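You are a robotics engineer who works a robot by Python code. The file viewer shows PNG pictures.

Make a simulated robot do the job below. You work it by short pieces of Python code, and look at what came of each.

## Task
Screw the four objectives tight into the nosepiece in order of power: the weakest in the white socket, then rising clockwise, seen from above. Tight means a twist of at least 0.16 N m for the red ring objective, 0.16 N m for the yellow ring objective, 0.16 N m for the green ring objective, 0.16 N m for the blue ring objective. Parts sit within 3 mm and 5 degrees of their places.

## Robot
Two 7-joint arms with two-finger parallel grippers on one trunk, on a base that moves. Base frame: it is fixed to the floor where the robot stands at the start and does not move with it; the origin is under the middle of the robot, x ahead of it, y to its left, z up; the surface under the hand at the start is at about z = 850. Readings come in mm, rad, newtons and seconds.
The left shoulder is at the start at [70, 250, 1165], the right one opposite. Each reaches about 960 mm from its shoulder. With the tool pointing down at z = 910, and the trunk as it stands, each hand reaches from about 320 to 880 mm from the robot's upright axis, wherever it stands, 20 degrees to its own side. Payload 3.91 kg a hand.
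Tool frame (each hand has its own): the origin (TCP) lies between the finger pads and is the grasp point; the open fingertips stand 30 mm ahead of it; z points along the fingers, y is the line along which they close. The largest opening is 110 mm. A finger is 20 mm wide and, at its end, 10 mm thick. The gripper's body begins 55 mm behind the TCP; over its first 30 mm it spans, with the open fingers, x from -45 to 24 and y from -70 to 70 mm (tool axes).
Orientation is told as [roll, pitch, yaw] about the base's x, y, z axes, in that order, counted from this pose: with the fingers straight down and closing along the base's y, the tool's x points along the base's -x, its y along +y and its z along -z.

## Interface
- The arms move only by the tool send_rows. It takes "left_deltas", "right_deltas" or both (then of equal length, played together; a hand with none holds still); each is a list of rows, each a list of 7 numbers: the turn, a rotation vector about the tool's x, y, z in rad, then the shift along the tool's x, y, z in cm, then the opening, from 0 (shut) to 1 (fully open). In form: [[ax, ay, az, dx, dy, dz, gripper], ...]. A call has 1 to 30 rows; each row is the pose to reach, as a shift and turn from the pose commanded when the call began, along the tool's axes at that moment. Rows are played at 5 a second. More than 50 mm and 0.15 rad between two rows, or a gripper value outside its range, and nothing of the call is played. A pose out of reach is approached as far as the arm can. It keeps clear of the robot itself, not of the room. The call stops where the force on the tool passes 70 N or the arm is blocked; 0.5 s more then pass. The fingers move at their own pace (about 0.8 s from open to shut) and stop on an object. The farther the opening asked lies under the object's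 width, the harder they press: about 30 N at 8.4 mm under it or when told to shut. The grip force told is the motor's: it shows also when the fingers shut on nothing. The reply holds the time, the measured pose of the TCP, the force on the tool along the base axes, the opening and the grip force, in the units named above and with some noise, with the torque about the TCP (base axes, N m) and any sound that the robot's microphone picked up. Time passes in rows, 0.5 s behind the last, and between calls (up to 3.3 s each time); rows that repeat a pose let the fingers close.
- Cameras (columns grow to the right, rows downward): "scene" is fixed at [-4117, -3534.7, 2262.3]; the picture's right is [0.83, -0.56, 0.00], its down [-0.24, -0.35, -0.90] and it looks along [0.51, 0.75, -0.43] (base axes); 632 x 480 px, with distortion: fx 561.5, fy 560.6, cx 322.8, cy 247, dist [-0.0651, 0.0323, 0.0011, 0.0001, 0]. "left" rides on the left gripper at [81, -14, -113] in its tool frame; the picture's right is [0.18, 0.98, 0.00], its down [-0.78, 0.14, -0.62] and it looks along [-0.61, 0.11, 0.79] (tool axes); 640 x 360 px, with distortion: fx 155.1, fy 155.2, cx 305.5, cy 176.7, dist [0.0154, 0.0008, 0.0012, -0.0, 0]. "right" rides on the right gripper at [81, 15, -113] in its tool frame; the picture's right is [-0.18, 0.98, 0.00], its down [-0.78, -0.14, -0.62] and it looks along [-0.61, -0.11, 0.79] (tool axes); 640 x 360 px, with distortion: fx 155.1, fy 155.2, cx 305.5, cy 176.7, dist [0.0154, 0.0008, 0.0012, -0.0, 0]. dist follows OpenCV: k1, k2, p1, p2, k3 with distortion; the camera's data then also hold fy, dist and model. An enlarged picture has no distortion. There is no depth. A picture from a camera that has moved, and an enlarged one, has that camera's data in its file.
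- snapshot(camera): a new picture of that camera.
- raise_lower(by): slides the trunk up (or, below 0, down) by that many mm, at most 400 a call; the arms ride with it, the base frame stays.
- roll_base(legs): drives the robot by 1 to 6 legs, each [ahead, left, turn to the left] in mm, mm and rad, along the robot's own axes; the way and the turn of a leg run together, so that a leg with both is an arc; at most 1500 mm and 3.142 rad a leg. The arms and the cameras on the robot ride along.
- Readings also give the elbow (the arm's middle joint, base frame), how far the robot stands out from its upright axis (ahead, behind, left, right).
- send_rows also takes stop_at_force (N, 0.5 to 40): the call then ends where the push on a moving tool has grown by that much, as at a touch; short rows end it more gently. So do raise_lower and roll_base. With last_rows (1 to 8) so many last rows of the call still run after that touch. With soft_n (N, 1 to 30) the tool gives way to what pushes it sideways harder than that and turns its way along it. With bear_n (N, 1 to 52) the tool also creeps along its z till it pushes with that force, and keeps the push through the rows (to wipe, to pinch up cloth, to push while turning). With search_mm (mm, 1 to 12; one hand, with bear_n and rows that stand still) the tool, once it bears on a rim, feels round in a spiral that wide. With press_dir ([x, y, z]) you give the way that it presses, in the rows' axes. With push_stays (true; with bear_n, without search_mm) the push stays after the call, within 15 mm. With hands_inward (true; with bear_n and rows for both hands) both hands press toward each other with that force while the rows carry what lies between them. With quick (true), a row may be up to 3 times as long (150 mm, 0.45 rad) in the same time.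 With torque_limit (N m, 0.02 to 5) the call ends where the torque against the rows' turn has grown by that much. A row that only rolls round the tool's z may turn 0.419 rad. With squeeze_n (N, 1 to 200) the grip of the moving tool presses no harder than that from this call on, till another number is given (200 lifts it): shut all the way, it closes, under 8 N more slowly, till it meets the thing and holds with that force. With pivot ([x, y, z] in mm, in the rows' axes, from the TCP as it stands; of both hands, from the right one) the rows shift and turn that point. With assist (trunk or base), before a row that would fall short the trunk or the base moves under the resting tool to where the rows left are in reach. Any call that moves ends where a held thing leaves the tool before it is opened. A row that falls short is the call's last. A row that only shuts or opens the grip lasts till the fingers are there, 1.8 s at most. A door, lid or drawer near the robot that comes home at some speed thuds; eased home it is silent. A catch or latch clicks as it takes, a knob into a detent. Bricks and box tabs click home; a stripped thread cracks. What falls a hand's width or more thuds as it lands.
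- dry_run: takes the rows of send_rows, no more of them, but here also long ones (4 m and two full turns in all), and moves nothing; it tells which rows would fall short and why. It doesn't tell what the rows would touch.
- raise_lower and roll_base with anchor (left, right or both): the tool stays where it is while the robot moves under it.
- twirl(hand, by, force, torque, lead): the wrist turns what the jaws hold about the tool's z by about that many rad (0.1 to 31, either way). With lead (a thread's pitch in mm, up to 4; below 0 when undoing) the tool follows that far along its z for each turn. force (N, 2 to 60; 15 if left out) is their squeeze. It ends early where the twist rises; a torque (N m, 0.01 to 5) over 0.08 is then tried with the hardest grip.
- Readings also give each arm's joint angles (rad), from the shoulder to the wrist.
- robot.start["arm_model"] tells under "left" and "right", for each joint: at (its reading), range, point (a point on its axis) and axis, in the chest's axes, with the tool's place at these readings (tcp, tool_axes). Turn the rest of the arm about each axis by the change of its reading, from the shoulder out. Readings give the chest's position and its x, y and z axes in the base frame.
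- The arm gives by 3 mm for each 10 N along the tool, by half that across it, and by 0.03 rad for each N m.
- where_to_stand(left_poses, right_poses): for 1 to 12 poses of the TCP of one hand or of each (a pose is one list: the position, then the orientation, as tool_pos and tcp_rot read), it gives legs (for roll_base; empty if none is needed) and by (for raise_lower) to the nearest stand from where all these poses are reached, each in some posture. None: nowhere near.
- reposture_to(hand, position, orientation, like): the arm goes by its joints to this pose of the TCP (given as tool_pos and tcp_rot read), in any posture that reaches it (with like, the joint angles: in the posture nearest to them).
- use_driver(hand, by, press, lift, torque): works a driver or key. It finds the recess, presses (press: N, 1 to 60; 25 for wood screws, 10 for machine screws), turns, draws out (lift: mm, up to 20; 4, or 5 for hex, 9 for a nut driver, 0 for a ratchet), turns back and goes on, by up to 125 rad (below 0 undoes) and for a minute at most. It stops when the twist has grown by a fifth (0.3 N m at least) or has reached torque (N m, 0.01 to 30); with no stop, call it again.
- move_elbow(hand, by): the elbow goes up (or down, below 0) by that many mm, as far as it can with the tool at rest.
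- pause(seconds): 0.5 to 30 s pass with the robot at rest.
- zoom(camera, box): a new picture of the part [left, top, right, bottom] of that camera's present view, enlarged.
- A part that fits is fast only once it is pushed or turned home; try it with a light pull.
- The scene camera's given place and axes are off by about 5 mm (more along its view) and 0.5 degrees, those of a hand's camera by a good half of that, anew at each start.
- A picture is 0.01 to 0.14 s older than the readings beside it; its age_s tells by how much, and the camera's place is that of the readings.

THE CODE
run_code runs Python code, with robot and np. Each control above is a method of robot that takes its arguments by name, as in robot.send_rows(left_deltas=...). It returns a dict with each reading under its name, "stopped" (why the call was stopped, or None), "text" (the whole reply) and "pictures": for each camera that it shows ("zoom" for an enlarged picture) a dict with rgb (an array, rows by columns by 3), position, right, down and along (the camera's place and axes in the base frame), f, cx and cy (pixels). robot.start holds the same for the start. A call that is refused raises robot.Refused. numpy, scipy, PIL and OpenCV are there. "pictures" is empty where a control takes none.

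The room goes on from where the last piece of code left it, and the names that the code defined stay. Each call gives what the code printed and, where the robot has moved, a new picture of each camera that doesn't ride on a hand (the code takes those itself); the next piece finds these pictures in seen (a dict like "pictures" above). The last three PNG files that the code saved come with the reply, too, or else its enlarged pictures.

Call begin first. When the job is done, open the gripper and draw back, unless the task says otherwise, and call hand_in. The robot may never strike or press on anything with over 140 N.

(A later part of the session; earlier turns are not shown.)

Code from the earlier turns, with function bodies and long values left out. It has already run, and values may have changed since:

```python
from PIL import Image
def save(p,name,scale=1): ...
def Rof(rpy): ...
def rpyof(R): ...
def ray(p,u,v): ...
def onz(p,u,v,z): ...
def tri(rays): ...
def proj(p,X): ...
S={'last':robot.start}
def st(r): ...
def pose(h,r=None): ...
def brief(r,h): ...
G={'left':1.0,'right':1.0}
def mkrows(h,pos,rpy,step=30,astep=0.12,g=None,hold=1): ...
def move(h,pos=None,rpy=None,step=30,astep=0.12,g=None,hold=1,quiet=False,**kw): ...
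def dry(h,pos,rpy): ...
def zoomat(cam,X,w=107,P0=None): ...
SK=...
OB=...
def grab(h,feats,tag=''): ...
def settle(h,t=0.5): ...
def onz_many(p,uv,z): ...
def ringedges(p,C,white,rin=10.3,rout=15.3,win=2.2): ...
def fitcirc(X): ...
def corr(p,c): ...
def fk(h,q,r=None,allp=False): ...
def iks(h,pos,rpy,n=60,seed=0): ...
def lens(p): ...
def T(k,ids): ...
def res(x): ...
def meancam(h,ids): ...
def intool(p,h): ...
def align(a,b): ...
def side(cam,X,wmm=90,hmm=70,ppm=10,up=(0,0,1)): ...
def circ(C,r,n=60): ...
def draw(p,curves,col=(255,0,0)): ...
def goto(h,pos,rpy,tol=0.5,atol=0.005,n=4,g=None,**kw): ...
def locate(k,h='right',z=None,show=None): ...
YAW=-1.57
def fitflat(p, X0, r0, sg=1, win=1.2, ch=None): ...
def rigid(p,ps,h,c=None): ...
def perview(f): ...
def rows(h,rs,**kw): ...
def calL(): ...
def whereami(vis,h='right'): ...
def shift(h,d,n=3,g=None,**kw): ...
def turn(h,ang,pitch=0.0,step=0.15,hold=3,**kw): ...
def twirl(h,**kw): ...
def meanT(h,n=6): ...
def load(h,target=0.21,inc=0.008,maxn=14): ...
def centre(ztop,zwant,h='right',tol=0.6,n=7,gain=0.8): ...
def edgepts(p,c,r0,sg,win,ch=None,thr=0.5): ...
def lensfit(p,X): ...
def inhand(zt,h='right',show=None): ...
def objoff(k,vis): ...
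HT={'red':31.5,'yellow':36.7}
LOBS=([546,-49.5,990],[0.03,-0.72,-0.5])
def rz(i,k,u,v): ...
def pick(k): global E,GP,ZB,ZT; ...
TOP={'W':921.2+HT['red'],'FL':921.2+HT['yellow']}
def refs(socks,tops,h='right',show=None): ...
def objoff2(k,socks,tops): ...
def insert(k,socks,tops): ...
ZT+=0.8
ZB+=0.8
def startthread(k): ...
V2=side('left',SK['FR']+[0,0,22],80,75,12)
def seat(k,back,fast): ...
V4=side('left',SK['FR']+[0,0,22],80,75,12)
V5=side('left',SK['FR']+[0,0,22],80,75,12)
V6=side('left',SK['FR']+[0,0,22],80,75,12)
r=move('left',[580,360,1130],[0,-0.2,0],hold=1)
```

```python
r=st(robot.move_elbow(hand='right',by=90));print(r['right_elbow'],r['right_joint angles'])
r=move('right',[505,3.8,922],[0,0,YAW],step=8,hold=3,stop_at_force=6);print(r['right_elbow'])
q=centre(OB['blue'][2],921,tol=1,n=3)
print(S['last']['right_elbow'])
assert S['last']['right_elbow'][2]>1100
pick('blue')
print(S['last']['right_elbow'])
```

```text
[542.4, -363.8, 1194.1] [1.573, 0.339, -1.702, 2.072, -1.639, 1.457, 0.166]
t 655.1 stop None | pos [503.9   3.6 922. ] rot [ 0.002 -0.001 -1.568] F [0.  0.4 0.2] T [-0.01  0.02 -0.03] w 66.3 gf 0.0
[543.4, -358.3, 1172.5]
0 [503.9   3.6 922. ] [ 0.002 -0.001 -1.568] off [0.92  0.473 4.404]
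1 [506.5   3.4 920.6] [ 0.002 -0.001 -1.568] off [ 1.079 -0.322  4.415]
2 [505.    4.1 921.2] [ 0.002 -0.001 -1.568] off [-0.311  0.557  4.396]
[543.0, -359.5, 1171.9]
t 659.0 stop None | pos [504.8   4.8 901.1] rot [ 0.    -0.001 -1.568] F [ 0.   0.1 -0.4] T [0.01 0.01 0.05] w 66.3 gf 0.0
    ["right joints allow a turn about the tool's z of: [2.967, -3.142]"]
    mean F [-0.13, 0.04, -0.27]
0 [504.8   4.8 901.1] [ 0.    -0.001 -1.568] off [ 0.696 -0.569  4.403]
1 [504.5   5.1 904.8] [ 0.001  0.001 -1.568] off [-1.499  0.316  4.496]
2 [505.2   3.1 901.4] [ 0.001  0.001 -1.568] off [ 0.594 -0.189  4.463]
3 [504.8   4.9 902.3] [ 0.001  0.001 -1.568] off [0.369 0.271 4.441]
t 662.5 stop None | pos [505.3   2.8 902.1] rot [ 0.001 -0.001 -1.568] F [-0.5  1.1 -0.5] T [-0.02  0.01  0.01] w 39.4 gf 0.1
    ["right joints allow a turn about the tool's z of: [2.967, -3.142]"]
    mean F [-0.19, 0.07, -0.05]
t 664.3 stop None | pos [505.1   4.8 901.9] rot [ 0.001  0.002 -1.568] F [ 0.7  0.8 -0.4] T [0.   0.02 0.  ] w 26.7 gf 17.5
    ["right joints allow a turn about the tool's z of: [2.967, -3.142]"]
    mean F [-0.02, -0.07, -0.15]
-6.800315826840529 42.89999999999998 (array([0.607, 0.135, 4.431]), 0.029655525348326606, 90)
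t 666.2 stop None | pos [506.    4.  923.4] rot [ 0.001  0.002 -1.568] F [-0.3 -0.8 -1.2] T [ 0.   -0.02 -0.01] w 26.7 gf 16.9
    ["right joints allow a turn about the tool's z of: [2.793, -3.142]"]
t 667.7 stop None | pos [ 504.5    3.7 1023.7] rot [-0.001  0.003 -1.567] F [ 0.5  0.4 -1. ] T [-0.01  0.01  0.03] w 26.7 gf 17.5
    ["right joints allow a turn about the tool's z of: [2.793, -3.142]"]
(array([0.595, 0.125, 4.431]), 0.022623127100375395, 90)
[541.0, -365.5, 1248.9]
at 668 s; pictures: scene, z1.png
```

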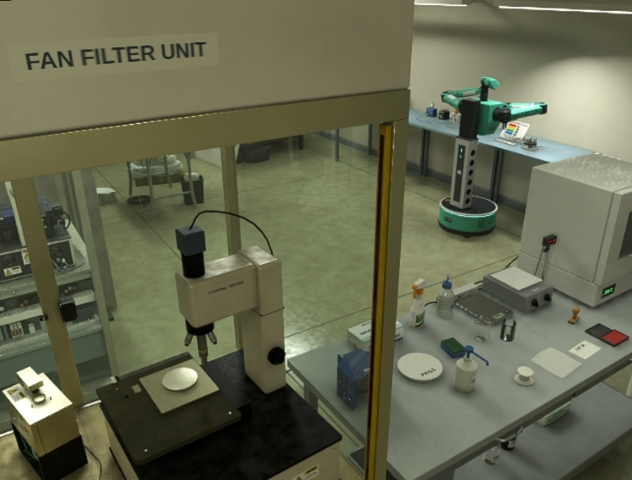

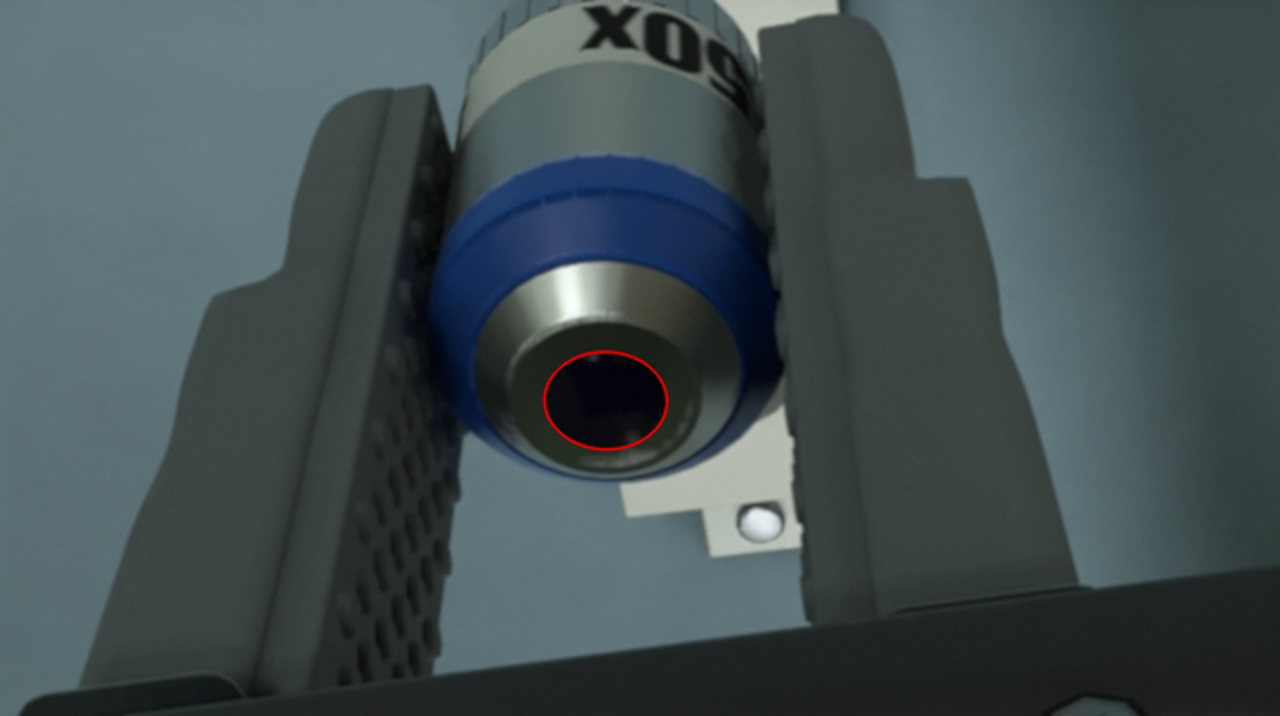

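```python
TOP['FR']=921.2+HT['green']
move('right',[489.8,-342.8,1026],[0,0,YAW],hold=2)
print(S['last']['right_elbow'],S['last']['right_joint angles'])
move('right',[489.8,-342.8,921.2+ZB+10],[0,0,YAW],hold=3,step=10,stop_at_force=8)
move('left',[500,-30,1100],[0.03,-0.6,-0.35],hold=0)
dry('left',[468,-65,992],[0.03,-0.72,-0.36])
r=move('left',[468,-65,992],[0.03,-0.72,-0.36],hold=2,step=20);print(r['left_elbow'],r['left_joint angles'])
settle('right')
print(pose('right')[0],refs(['NR'],['W','FL','FR']))
v=side('left',SK['NR']+[0,0,24],80,80,11);save(v,'z1.png')
z=zoomat('right',SK['NR']+[20,25,10],260);save(z,'z2.png',2)
```

```text
t 671.4 stop None | pos [ 491.  -340.4 1024.4] rot [-0.004  0.001 -1.566] F [-0.9  0.7 -1.6] T [ 0.02  0.03 -0.01] w 26.7 gf 17.7
[262.5, -637.6, 1215.1] [1.733, 1.354, -1.698, 2.328, -1.524, 1.571, -0.6]
t 674.2 stop None | pos [ 489.7 -344.6  974.4] rot [ 0.003 -0.004 -1.575] F [ 0.7  0.1 -1.3] T [ 0.01  0.02 -0.01] w 26.7 gf 17.6
t 677.6 stop None | pos [ 500.6  -26.6 1099. ] rot [ 0.03  -0.596 -0.351] F [ 0.8  0.7 -0.6] T [ 0.    0.01 -0.02] w 109.8 gf 0.1
every row is in reach
t 679.5 stop None | pos [467.2 -68.3 995.3] rot [ 0.036 -0.725 -0.367] F [ 0.6 -0.6  0.6] T [-0.01  0.03  0.02] w 109.8 gf 0.1
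[556.8, 265.5, 1215.2] [1.613, 0.082, -1.812, 2.337, -2.379, 1.663, -1.196]
[ 490.6 -344.4  974.4] {'W': (array([-1.635, -1.   ]), np.float64(4.42), 0.03, 90), 'FL': (array([-1.65, -1.11]), np.float64(4.42), 0.01, 90), 'FR': (array([-1.827, -0.762]), np.float64(4.42), 0.02, 90), 'NR': (array([-1.73 , -0.889]), 0.06, 82)}
at 680 s; pictures: scene, z1.png, z2.png
```

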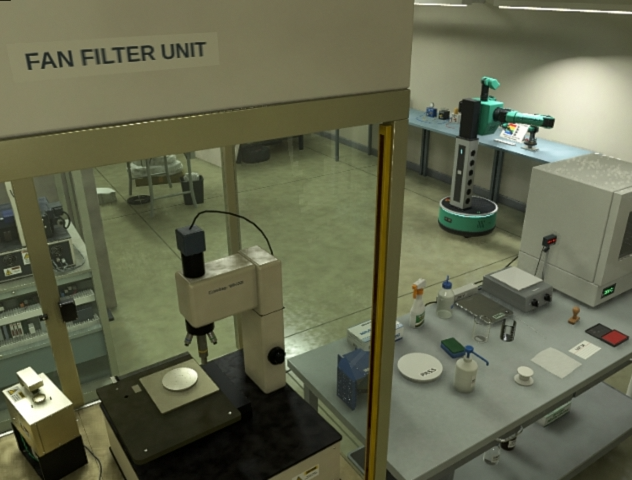

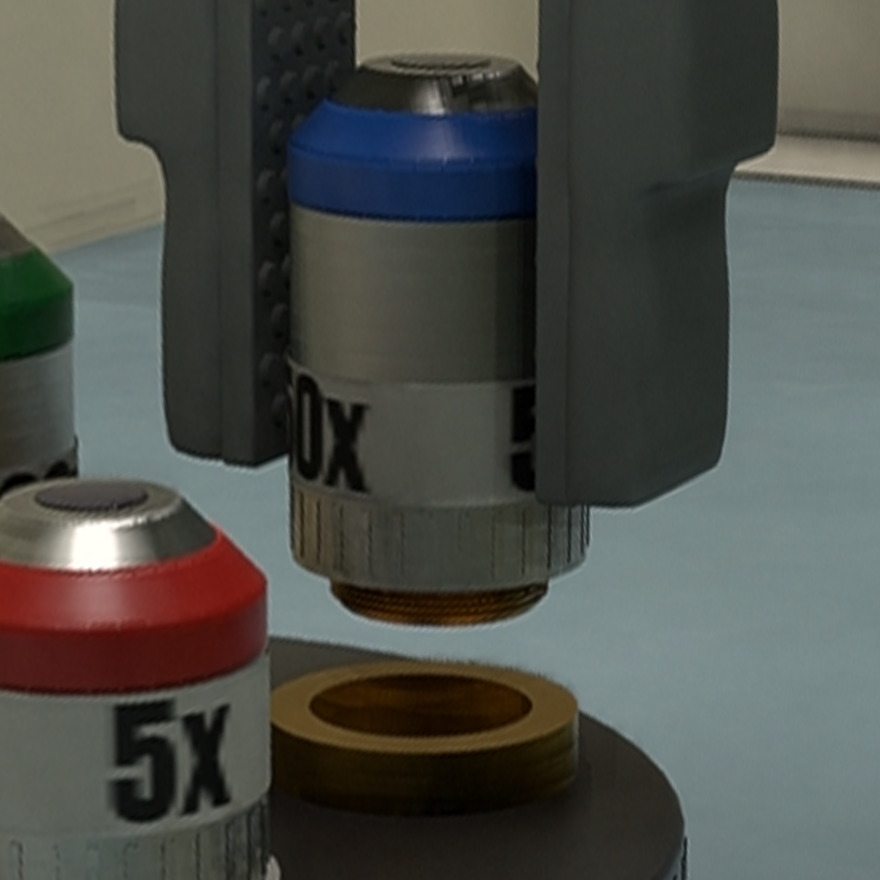

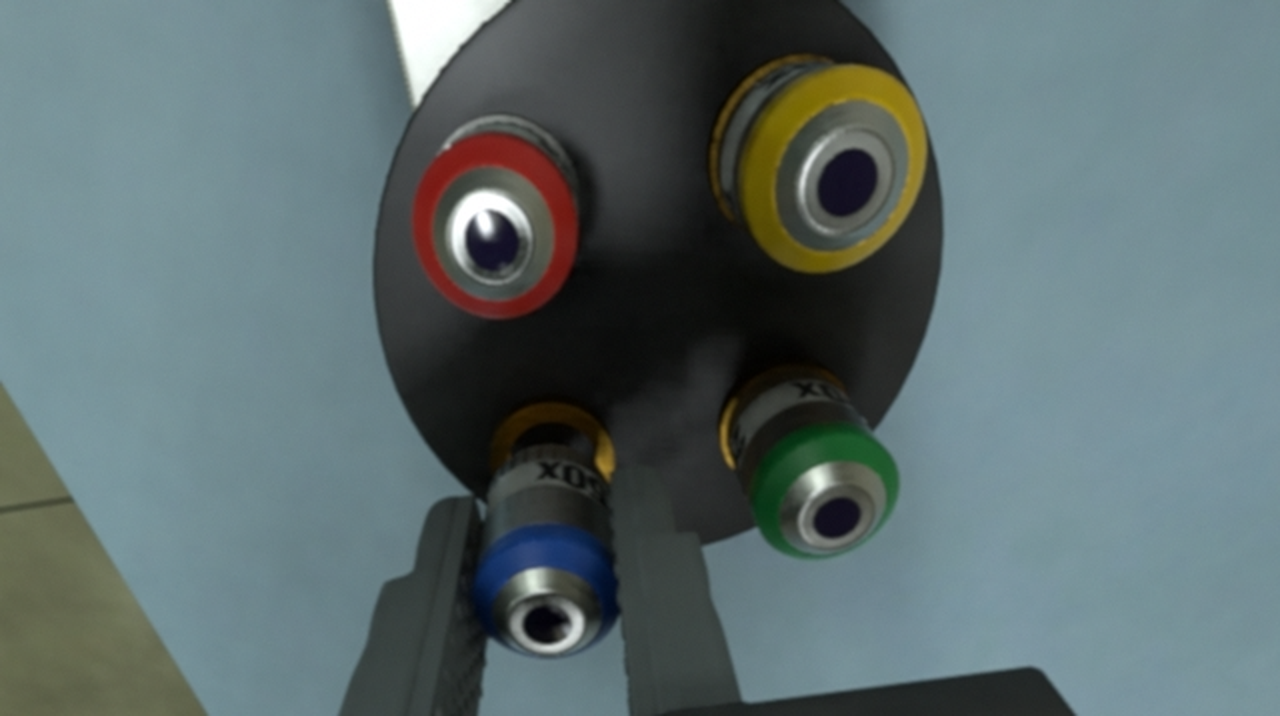

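```python
def insert2(k,socks,tops):
    for i in range(9):
        d=objoff2(k,socks,tops);print('off',d)
        e=np.hypot(*d[:2])
        if e<.7 and d[2]<5: break
        dz=-min(2.0,max(0,d[2]-4))
        c=-d[:2]*.7 if e>.4 else [0,0]
        r=st(robot.send_rows(right_deltas=[[0,0,0,*map(float,pose('right')[1].T@np.r_[c,dz]/10),0]]*4,stop_at_force=5))
        if r['stopped']: print(r['stopped']);return
    else: d=objoff2(k,socks,tops);print('off',d)
    if np.hypot(*d[:2])<1:
        r=rows('right',[[0,0,0,0,0,t/10,0] for t in np.arange(.5,d[2]+4,0.5)],stop_at_force=3)
        r=settle('right',1);print(r['right_mean force']);print(objoff2(k,socks,tops),inhand(ZT)[0])
insert2('NR',[],['W','FL','FR'])
V0=side('left',SK['NR']+[0,0,24],80,80,11);save(V0,'z1.png')
```

```text
off [-0.59  -2.602 10.313]
off [ 0.576 -1.32   6.313]
off [0.073 0.197 7.113]
off [ 0.672 -0.741  3.713]
off [-0.409  0.758  4.613]
off [-0.389  0.355  4.113]
t 688.6 stop stopped in row 13 (right hand): the force on the tool changed by as much as was asked; the commanded pose now lies on the row's line, as far along as the tool got | pos [ 490.1 -341.9  963.9] rot [ 0.003 -0.002 -1.575] F [ 2.5 -0.8 -0.5] T [ 0.01 -0.01  0.03] w 26.7 gf 17.5
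    ["right joints allow a turn about the tool's z of: [3.491, -2.269]", "stopped in row 13 (right hand): the force on the tool changed by as much as was asked; the commanded pose now lies on the row's line, as far along as the tool got"]
[2.31, -1.01, -0.56]
[ 0.04   0.013 -0.187] (array([0.679, 0.233, 4.373]), 0.01821977690309673, 90)
at 690 s; pictures: scene, z1.png
```

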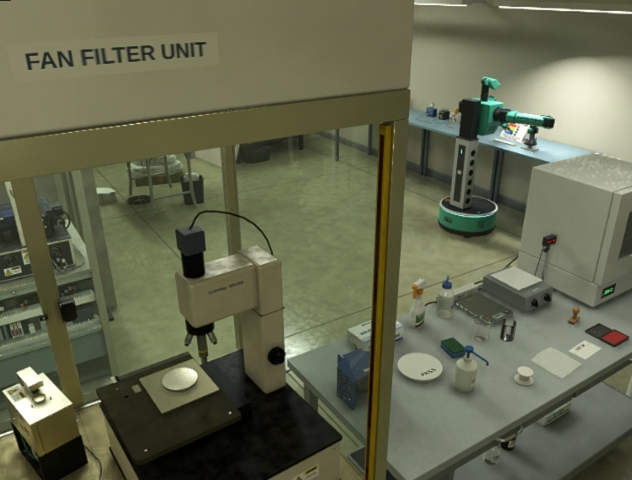

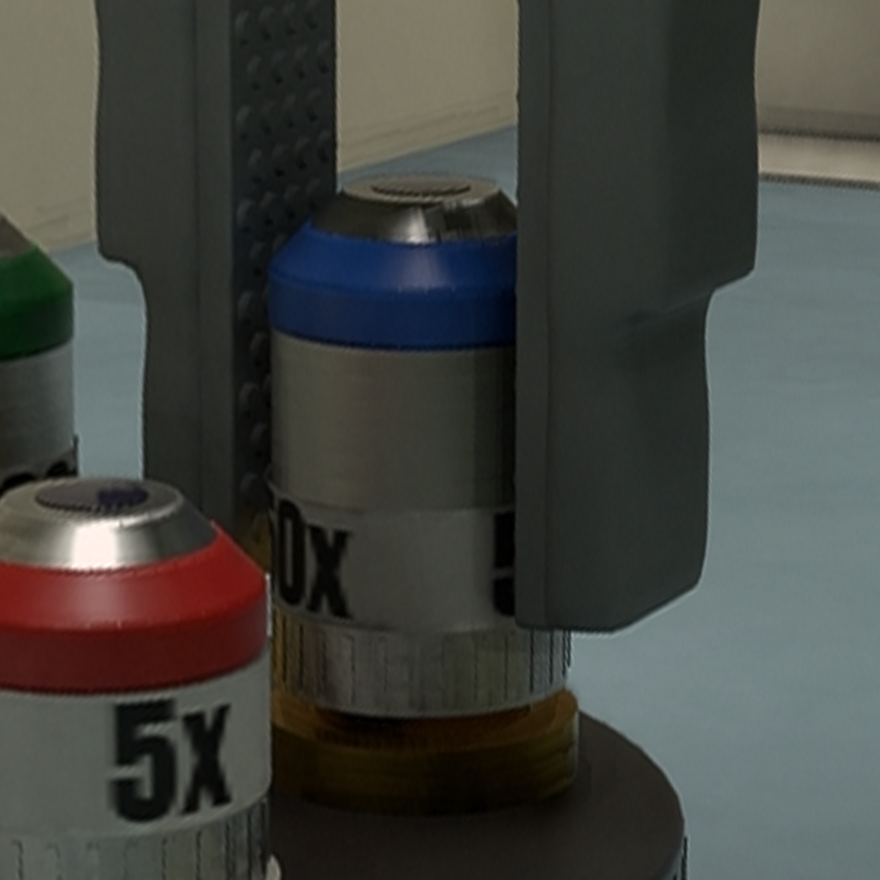

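```python
print(startthread('blue'))
V2=side('left',SK['NR']+[0,0,24],80,80,11)
Image.fromarray(np.hstack([V0['rgb'][:,100:750],V2['rgb'][:,100:750]])).save('m.png')
print(S['last']['right_elbow'])
```

```text
t 692.3 stop None | pos [ 489.7 -341.5  963.7] rot [ 0.002  0.001 -3.08 ] F [ 2.7 -0.9 -3.5] T [-0.03 -0.05  0.03] w 26.7 gf 17.3
    ["right joints allow a turn about the tool's z of: [2.094, -3.84]"]
    mean F [2.46, -0.38, -2.41]
t 693.9 stop None | pos [ 488.8 -341.5  964.6] rot [ 0.002  0.    -3.069] F [ 0.1 -0.2  0.5] T [ 0.01 -0.01  0.  ] w 38.5 gf 0.0
    ["right joints allow a turn about the tool's z of: [2.094, -3.84]"]
    mean F [0.99, 0.01, -1.15]
t 696.6 stop None | pos [ 488.3 -341.4  963.1] rot [ 0.001 -0.003 -1.573] F [-0.3  0.2  0.3] T [0.   0.02 0.01] w 38.5 gf 0.0
    ["right joints allow a turn about the tool's z of: [3.491, -2.269]"]
    mean F [0.25, -0.04, 0.03]
0 [ 488.3 -341.4  963.1] [ 0.001 -0.003 -1.573] off [-1.312  1.192  4.428]
1 [ 490.5 -342.6  962.7] [ 0.003 -0.003 -1.572] off [-0.37  -0.273  4.415]
True
[265.8, -638.2, 1189.9]
at 698 s; pictures: scene, m.png
```

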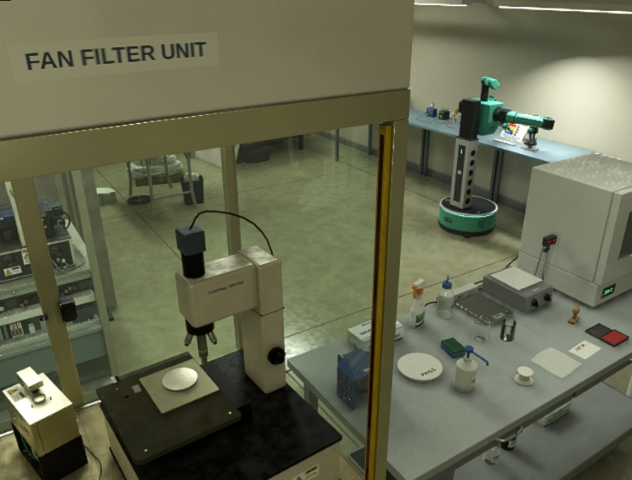

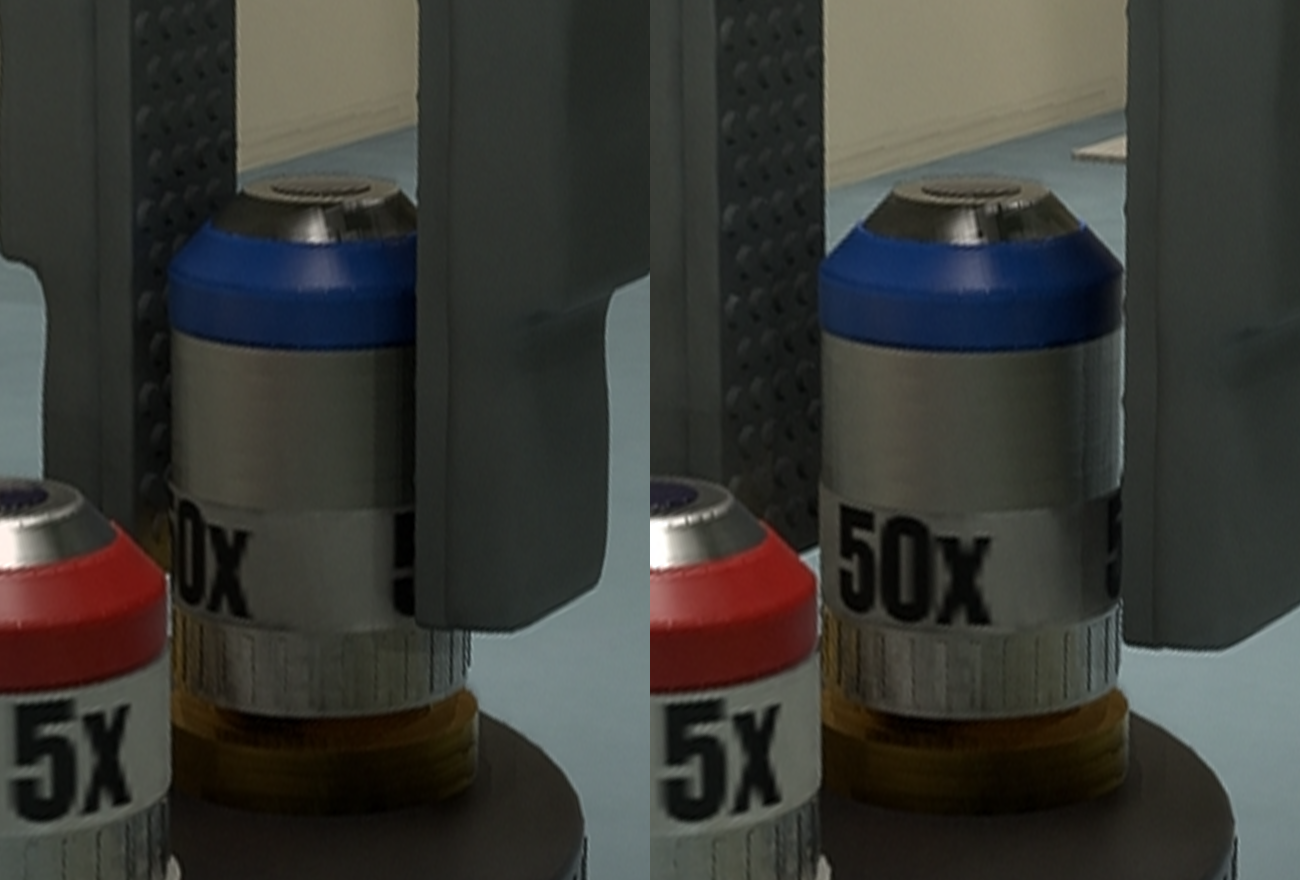

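```python
r=twirl('right',by=20,force=12,lead=0.706)
print(r['right_elbow'])
V3=side('left',SK['NR']+[0,0,24],80,80,11)
Image.fromarray(np.hstack([V2['rgb'][:,100:750],V3['rgb'][:,100:750]])).save('m.png')
```

```text
t 764.0 stop None | pos [ 490.2 -343.   960. ] rot [ 0.002  0.002 -2.735] F [-1.1  0.   0.1] T [ 0.04 -0.02 -0.05] w 41.7 gf 0.0
    ['fingers rolled: 20.001', 'strokes: 8']
[255.8, -629.4, 1105.6]
at 764 s; pictures: scene, m.png
```

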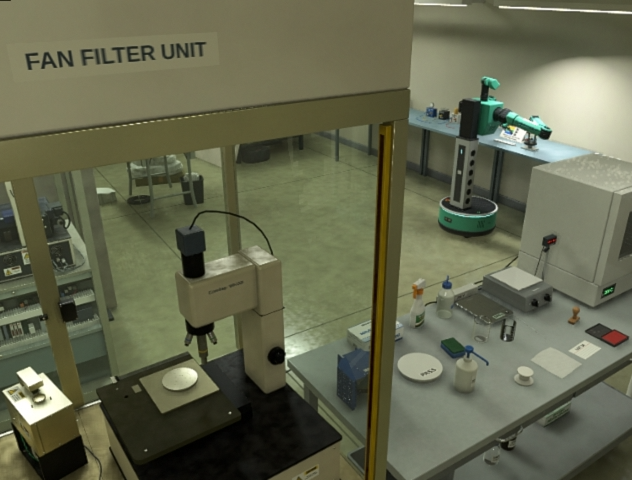

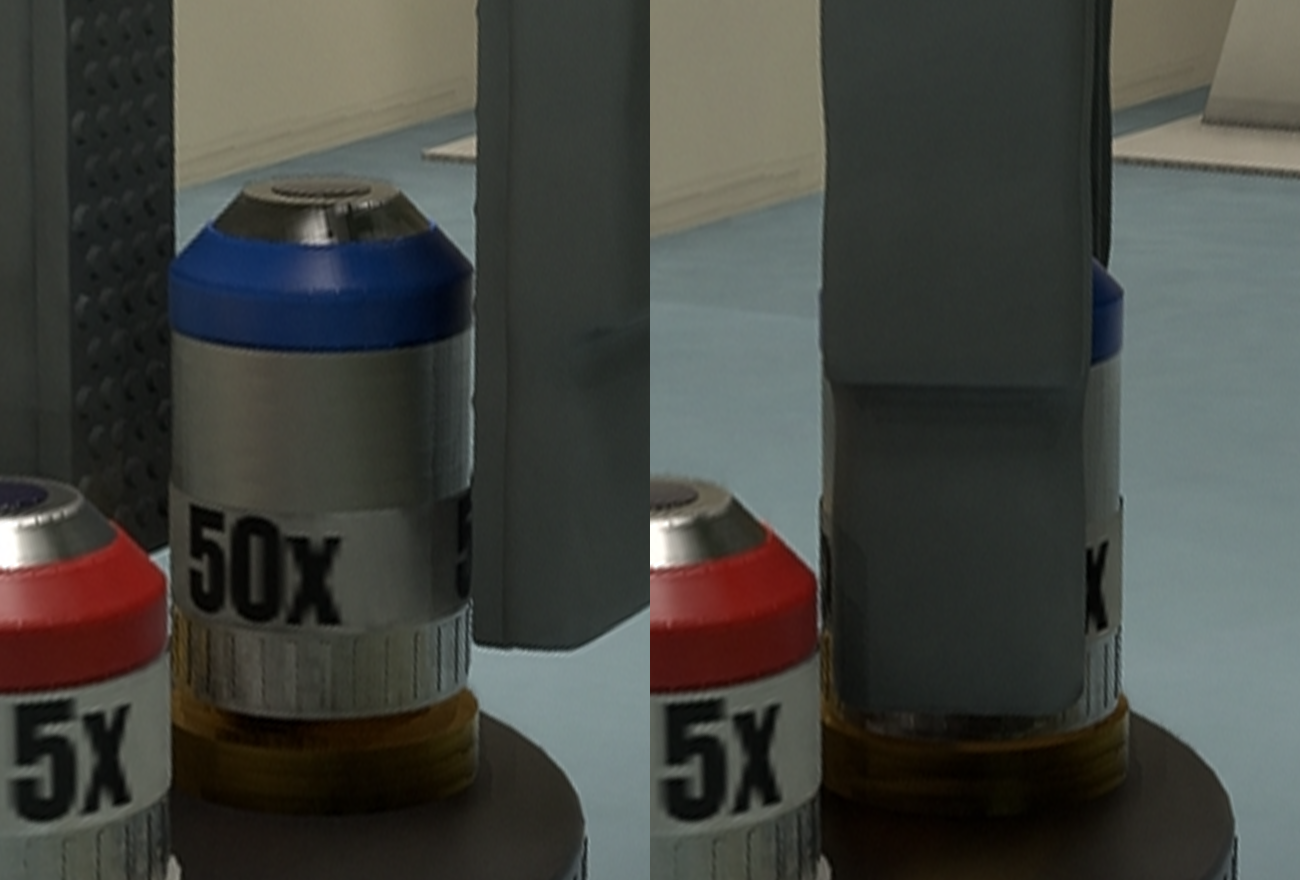

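```python
seat('blue',1.94,2.5)
V4=side('left',SK['NR']+[0,0,24],80,80,11)
if S['last']['stopped']:
    tot=load('right',0.26,0.025,14)
    print(meanT('right',6))
V5=side('left',SK['NR']+[0,0,24],80,80,11)
Image.fromarray(np.hstack([V4['rgb'][:,100:750],V5['rgb'][:,100:750]])).save('m.png')
```

```text
t 767.3 stop None | pos [ 491.6 -342.9  958.9] rot [ 0.007 -0.007 -0.787] F [ 0.2  0.1 -1. ] T [-0.01 -0.01 -0.03] w 38.8 gf 0.0
    ["right joints allow a turn about the tool's z of: [4.363, -1.571]"]
    mean F [-0.22, 0.02, 0.22]
0 [ 491.6 -342.9  958.9] [ 0.007 -0.007 -0.787] off [ 1.262 -0.174  4.391]
1 [ 488.7 -340.9  961.6] [-0.004  0.002 -0.788] off [-1.614 -0.069  4.44 ]
2 [ 490.5 -342.8  961. ] [-0.005  0.003 -0.789] off [0.493 0.171 4.419]
t 770.7 stop None | pos [ 490.7 -342.9  960.9] rot [-0.002 -0.006 -0.789] F [0.3 0.9 0.3] T [ 0.01  0.02 -0.02] w 26.0 gf 29.7
    ["right joints allow a turn about the tool's z of: [4.363, -1.571]"]
    mean F [0.72, 0.73, 0.21]
t 776.4 stop None | pos [ 489.  -342.4  959.5] rot [-0.001 -0.002  2.989] F [-0.4  0.9  1.3] T [ 0.11  0.17 -0.02] w 26.0 gf 29.9
    ["right joints allow a turn about the tool's z of: [1.92, -4.014]"]
    mean F [-0.38, 1.18, 0.4]
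t 782.3 stop None | pos [ 489.1 -342.   959.5] rot [0.   0.   2.45] F [-0.8  0.7  0.4] T [0.12 0.16 0.05] w 26.1 gf 29.6
    ["right joints allow a turn about the tool's z of: [1.396, -4.538]"]
    mean F [-0.52, 1.64, 0.57]
t 788.4 stop stopped in row 19 (right hand): the torque grew by the amount asked; the commanded pose is now the measured one | pos [ 489.5 -342.2  959.4] rot [-0.001 -0.004  2.114] F [-0.8  4.2 -0.3] T [ 0.01 -0.01 -0.09] w 26.0 gf 30.2
    ["right joints allow a turn about the tool's z of: [1.047, -4.887]", 'stopped in row 19 (right hand): the torque grew by the amount asked; the commanded pose is now the measured one']
turned 3.380185307179586 stopped in row 19 (right hand): the torque grew by the amount asked; the commanded pose is now the measured one
0.025 yaw 2.099 Tz 0.123 F [ 1.85 -0.95  0.  ] []
0.05 yaw 2.078 Tz 0.173 F [ 3.   -1.25  0.1 ] []
0.075 yaw 2.049 Tz 0.16 F [0.2  1.15 0.3 ] []
0.1 yaw 2.026 Tz 0.18 F [0.1  2.25 0.15] []
0.125 yaw 1.999 Tz 0.217 F [-0.65  1.55 -0.15] []
0.15 yaw 1.979 Tz 0.217 F [-0.85  1.3  -0.2 ] []
0.175 yaw 1.951 Tz 0.25 F [-0.25  1.7   0.2 ] []
0.2 yaw 1.929 Tz 0.243 F [-0.85  1.5  -0.15] []
0.225 yaw 1.902 Tz 0.243 F [2.4 0.  0.1] []
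0.25 yaw 1.877 Tz 0.297 F [ 4.9   2.65 -0.1 ] []
(array([-0.037,  0.003,  0.242]), array([4.417, 2.45 , 0.083]))
at 807 s; pictures: scene, m.png
```

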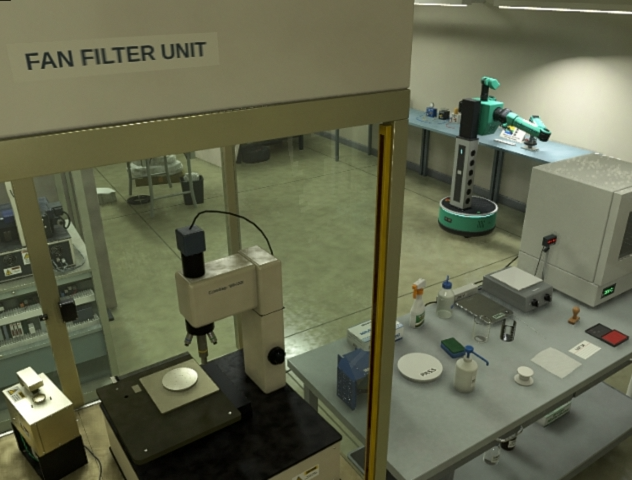

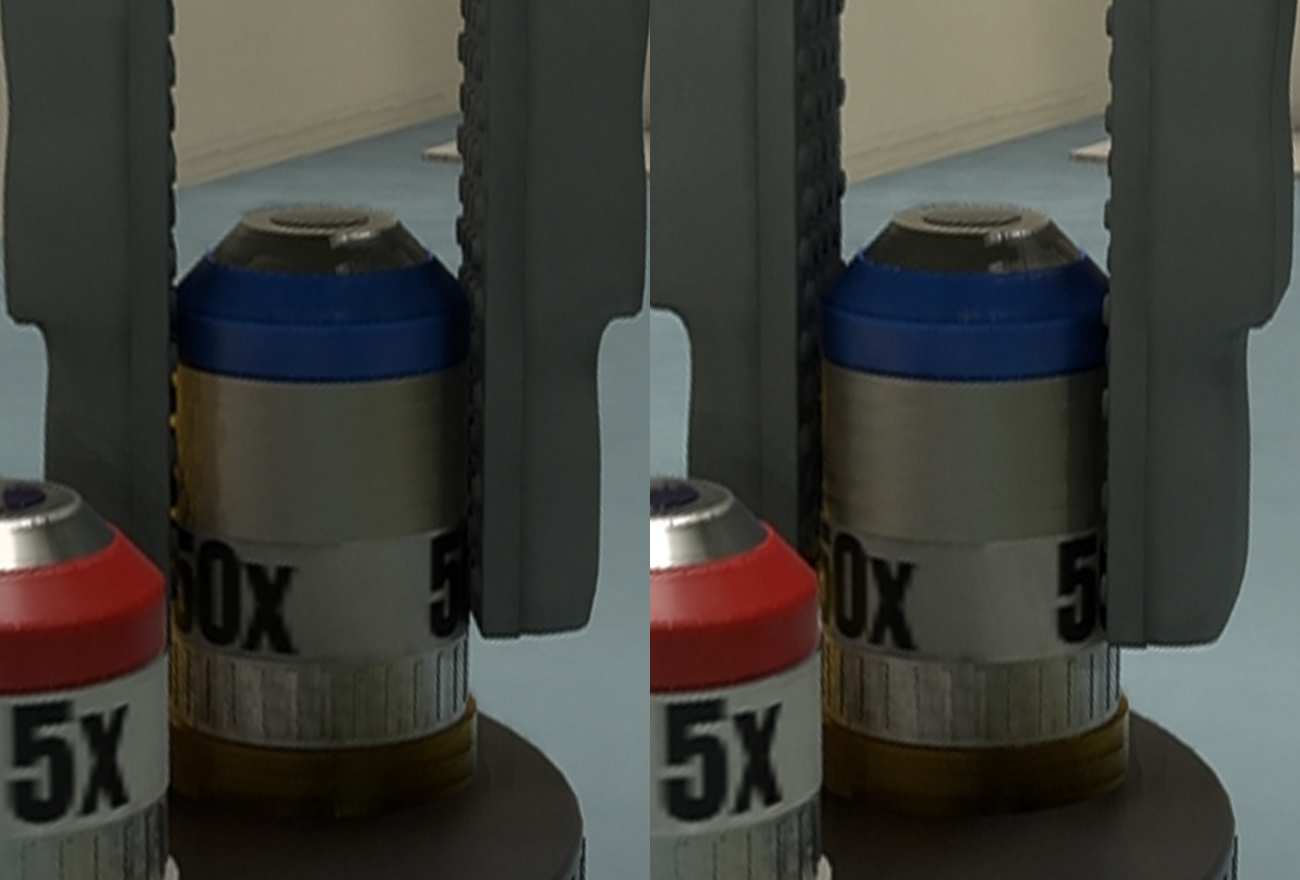

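```python
r=turn('right',0.03,step=0.015,hold=1)
print(meanT('right',5))
r=turn('right',-0.01,hold=1)
r=rows('right',[[0,0,0,0,0,0,0.36]]*4)
r=rows('right',[[0,0,0,0,0,-d,0.36] for d in (0.5,1.5,3,5,7,8,8)])
r=turn('right',-2.85,step=0.2)
r=st(robot.move_elbow(hand='right',by=100))
move('right',[518,-380,1050],[0,0,YAW],hold=3,g=1.0)
settle('right')
TOP['NR']=921.2+HT['blue']
print(refs([],['W','FL','FR','NR']))
P0=robot.snapshot(camera='right')['pictures']['right']
v=side('right',[517,-316,945],150,150,6,up=(1,0,0));save(v,'z1.png')
v1=side('left',[518,-316,940],130,75,9)
move('left',*LOBS,hold=3,step=20);settle('left')
v2=side('left',[518,-316,940],130,75,9)
Image.fromarray(np.vstack([v1['rgb'],v2['rgb']])).save('m.png')
```

```text
t 807.8 stop None | pos [ 490.2 -341.   959.8] rot [-0.001 -0.007  1.849] F [3.9 1.6 0.4] T [-0.07  0.04  0.32] w 26.0 gf 30.1
    ["right joints allow a turn about the tool's z of: [0.698, -5.236]"]
(array([-0.06 ,  0.036,  0.298]), array([4.5 , 2.46, 0.54]))
t 810.8 stop None | pos [ 490.2 -341.1  959.8] rot [-0.001 -0.004  1.848] F [4.7 2.4 0. ] T [-0.11  0.04  0.05] w 26.0 gf 29.8
    ["right joints allow a turn about the tool's z of: [0.873, -5.236]"]
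t 812.9 stop None | pos [ 490.5 -341.4  959.7] rot [ 0.001 -0.006  1.849] F [0.4 0.4 0. ] T [ 0.   -0.01 -0.02] w 40.1 gf 0.1
    ["right joints allow a turn about the tool's z of: [0.873, -5.236]"]
    mean F [-0.17, 0.48, 0.0]
t 814.7 stop None | pos [ 489.  -342.6 1040.5] rot [ 0.001 -0.006  1.849] F [0.4 0.4 0.3] T [ 0.02  0.03 -0.02] w 40.1 gf 0.0
    ["right joints allow a turn about the tool's z of: [0.698, -5.236]"]
t 818.3 stop None | pos [ 489.7 -341.9 1038.6] rot [ 0.001  0.006 -1.583] F [-0.2 -0.4  0.7] T [0.03 0.   0.01] w 40.1 gf 0.0
    ["right joints allow a turn about the tool's z of: [3.491, -2.443]"]
    mean F [0.15, -0.21, -0.42]
t 821.3 stop None | pos [ 518.7 -380.  1050.6] rot [-0.003 -0.004 -1.565] F [-0.2  0.3  0.2] T [0.03 0.   0.03] w 109.9 gf 0.0
{'W': (array([ 0.308, -0.606]), np.float64(4.42), 0.02, 90), 'FL': (array([ 0.131, -0.696]), np.float64(4.39), 0.01, 90), 'FR': (array([ 0.013, -1.764]), np.float64(4.48), 0.2, 65), 'NR': (array([ 0.531, -0.218]), np.float64(4.43), 0.03, 85)}
t 823.7 stop None | pos [544.9 -48.8 989.5] rot [ 0.032 -0.717 -0.497] F [ 0.2 -0.7 -0.2] T [ 0.   -0.04  0.03] w 109.8 gf 0.1
at 824 s; pictures: scene, z1.png, m.png
```

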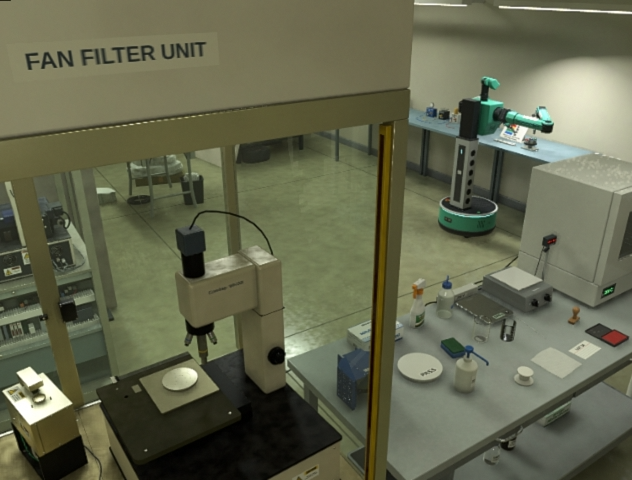

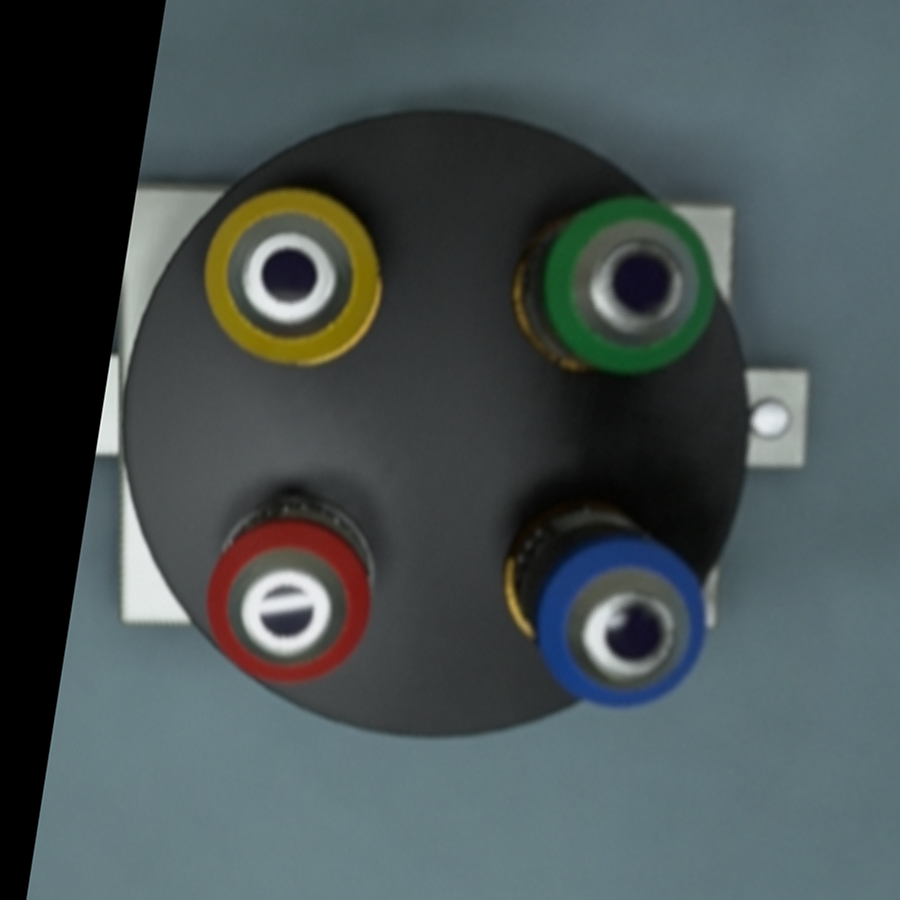

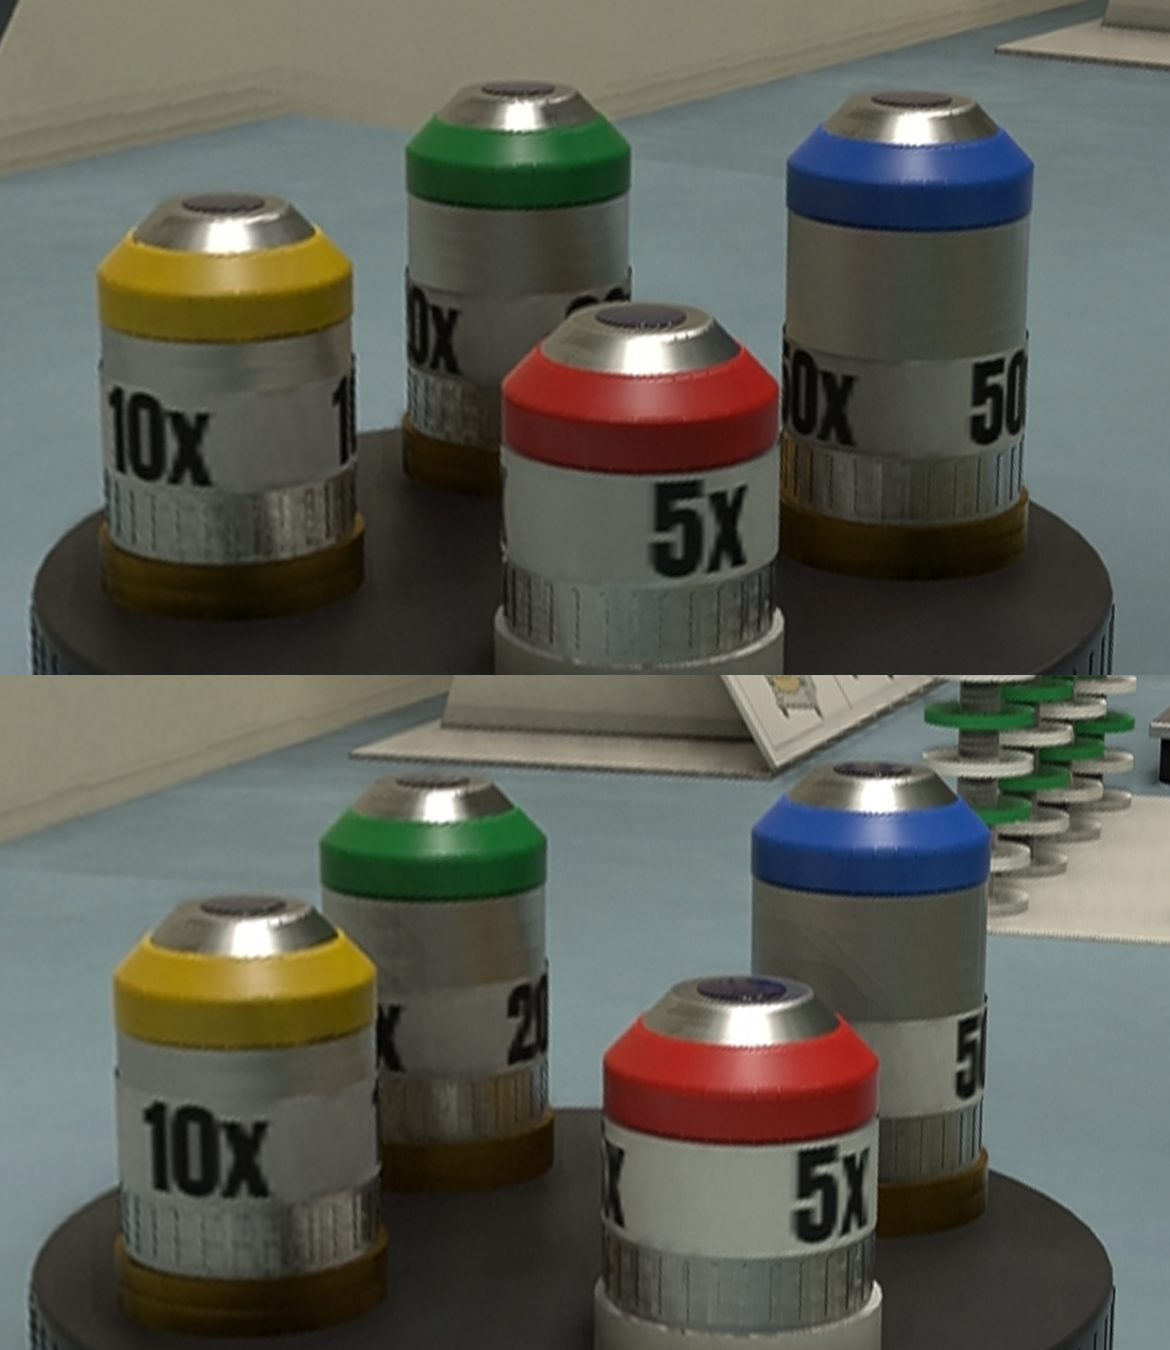

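```python
move('left',[540,-20,1110],[0.03,-0.6,-0.4],hold=0)
move('left',[560,250,1200],[0,-0.1,0],hold=1)
move('right',[520,-400,1200],[0,0,-0.3],hold=2)
r=settle('right',2);print(r['text'])
save(robot.snapshot(camera='right')['pictures']['right'],'r.png',2)
save(robot.zoom(camera='scene',box=[480,90,580,165])['pictures']['zoom'],'z1.png',1.5)
```

```text
t 825.5 stop None | pos [ 540.1  -17.7 1110.7] rot [ 0.024 -0.604 -0.399] F [-0.9  0.2 -0.2] T [0.03 0.   0.  ] w 109.8 gf 0.0
t 828.2 stop None | pos [ 562.1  250.4 1196.6] rot [-0.001 -0.101 -0.004] F [ 0.2 -0.2  0. ] T [-0.01  0.02 -0.05] w 109.8 gf 0.0
t 830.8 stop None | pos [ 517.3 -403.3 1202.7] rot [ 0.005  0.001 -0.307] F [-0.2  0.4  1.2] T [0.   0.01 0.01] w 109.9 gf 0.0
clock: 832.8
left_tool_pos: [561.2, 251.3, 1197.6]
left_tcp_rot: [-0.001, -0.103, -0.004]
left_wrist_force: [0.1, 0.3, -0.2]
left_mean force: [-0.08, 0.21, 0.03]
left_ft_torque: [0.0, -0.04, 0.04]
left_grip_width: 109.8
left_gripper_force: 0.1
left_joint angles: [1.986, 0.984, -1.525, 2.089, -1.265, 1.744, -2.014]
left_elbow: [375.4, 571.6, 1299.8]
right_tool_pos: [517.1, -403.0, 1202.9]
right_tcp_rot: [0.005, -0.001, -0.308]
right_wrist_force: [0.6, -0.7, -0.3]
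right_mean force: [0.17, -0.07, 0.16]
right_ft_torque: [0.0, 0.0, -0.02]
right_grip_width: 109.9
right_gripper_force: 0.1
right_joint angles: [1.648, 1.314, -1.098, 2.068, -1.272, 2.03, -2.002]
right_elbow: [278.9, -631.2, 1222.7]
trunk travel left (down, up): [-637.0, 303.0]
robot x, y, heading: [91.0, -2.4, 0.007]
stands out: [512.0, 290.0, 642.0, 711.0]
chest position: [91.0, -0.3, 1204.6]
chest axes: [[1.0, 0.0022, -0.003], [-0.0022, 1.0, 0.0004], [0.003, -0.0004, 1.0]]
at 833 s; pictures: scene, r.png, z1.png
```

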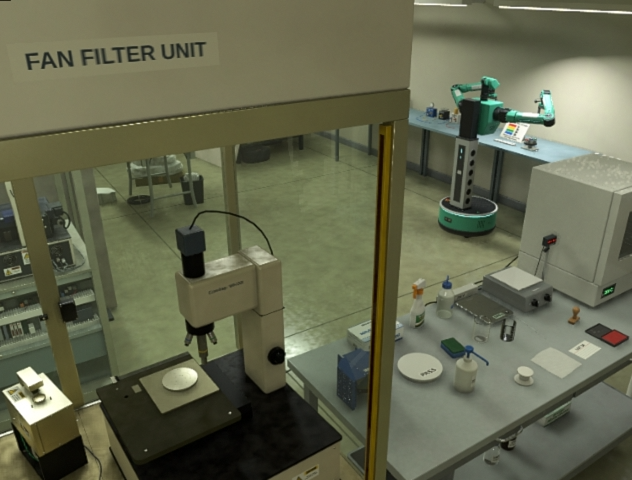

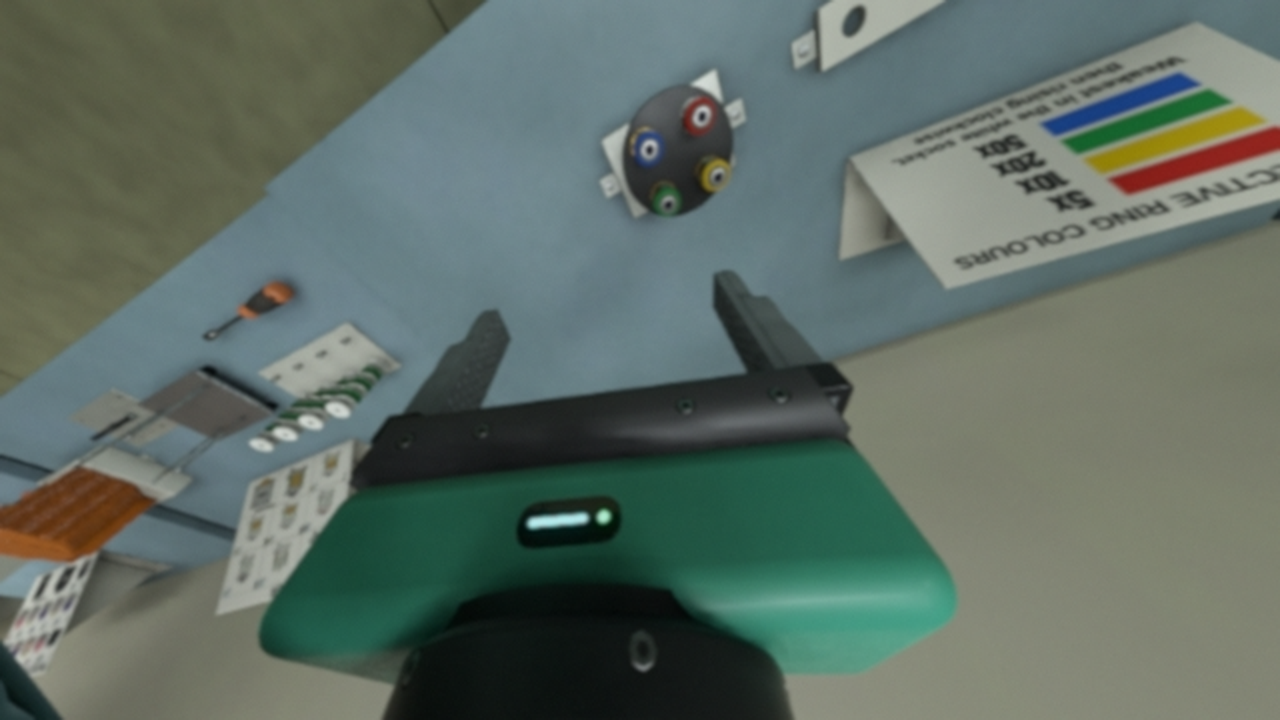

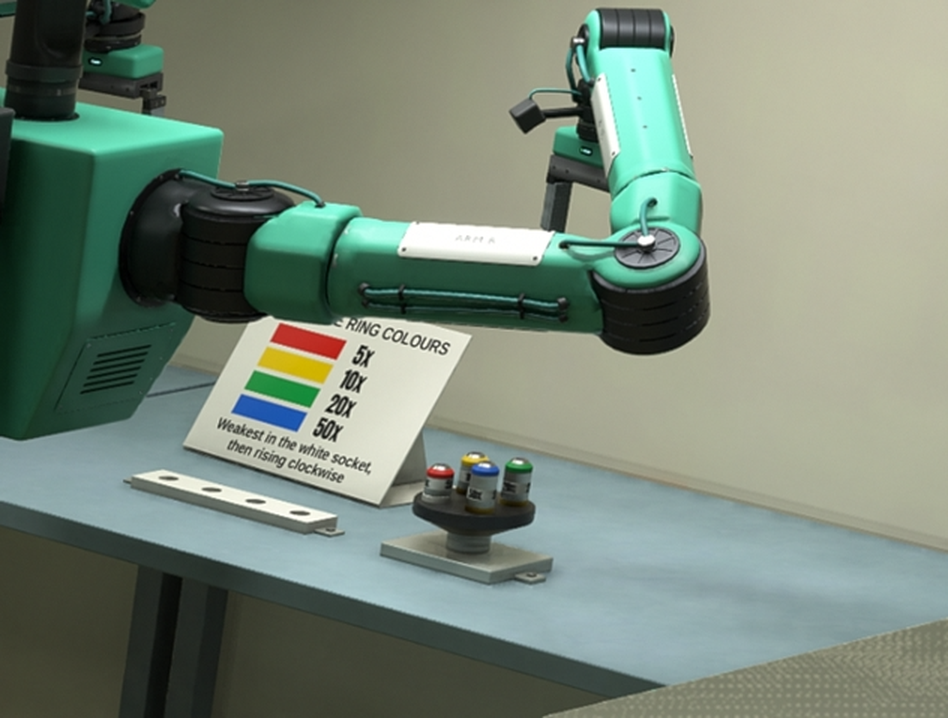

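Request:
hand_in()

```text
Handed in.
```

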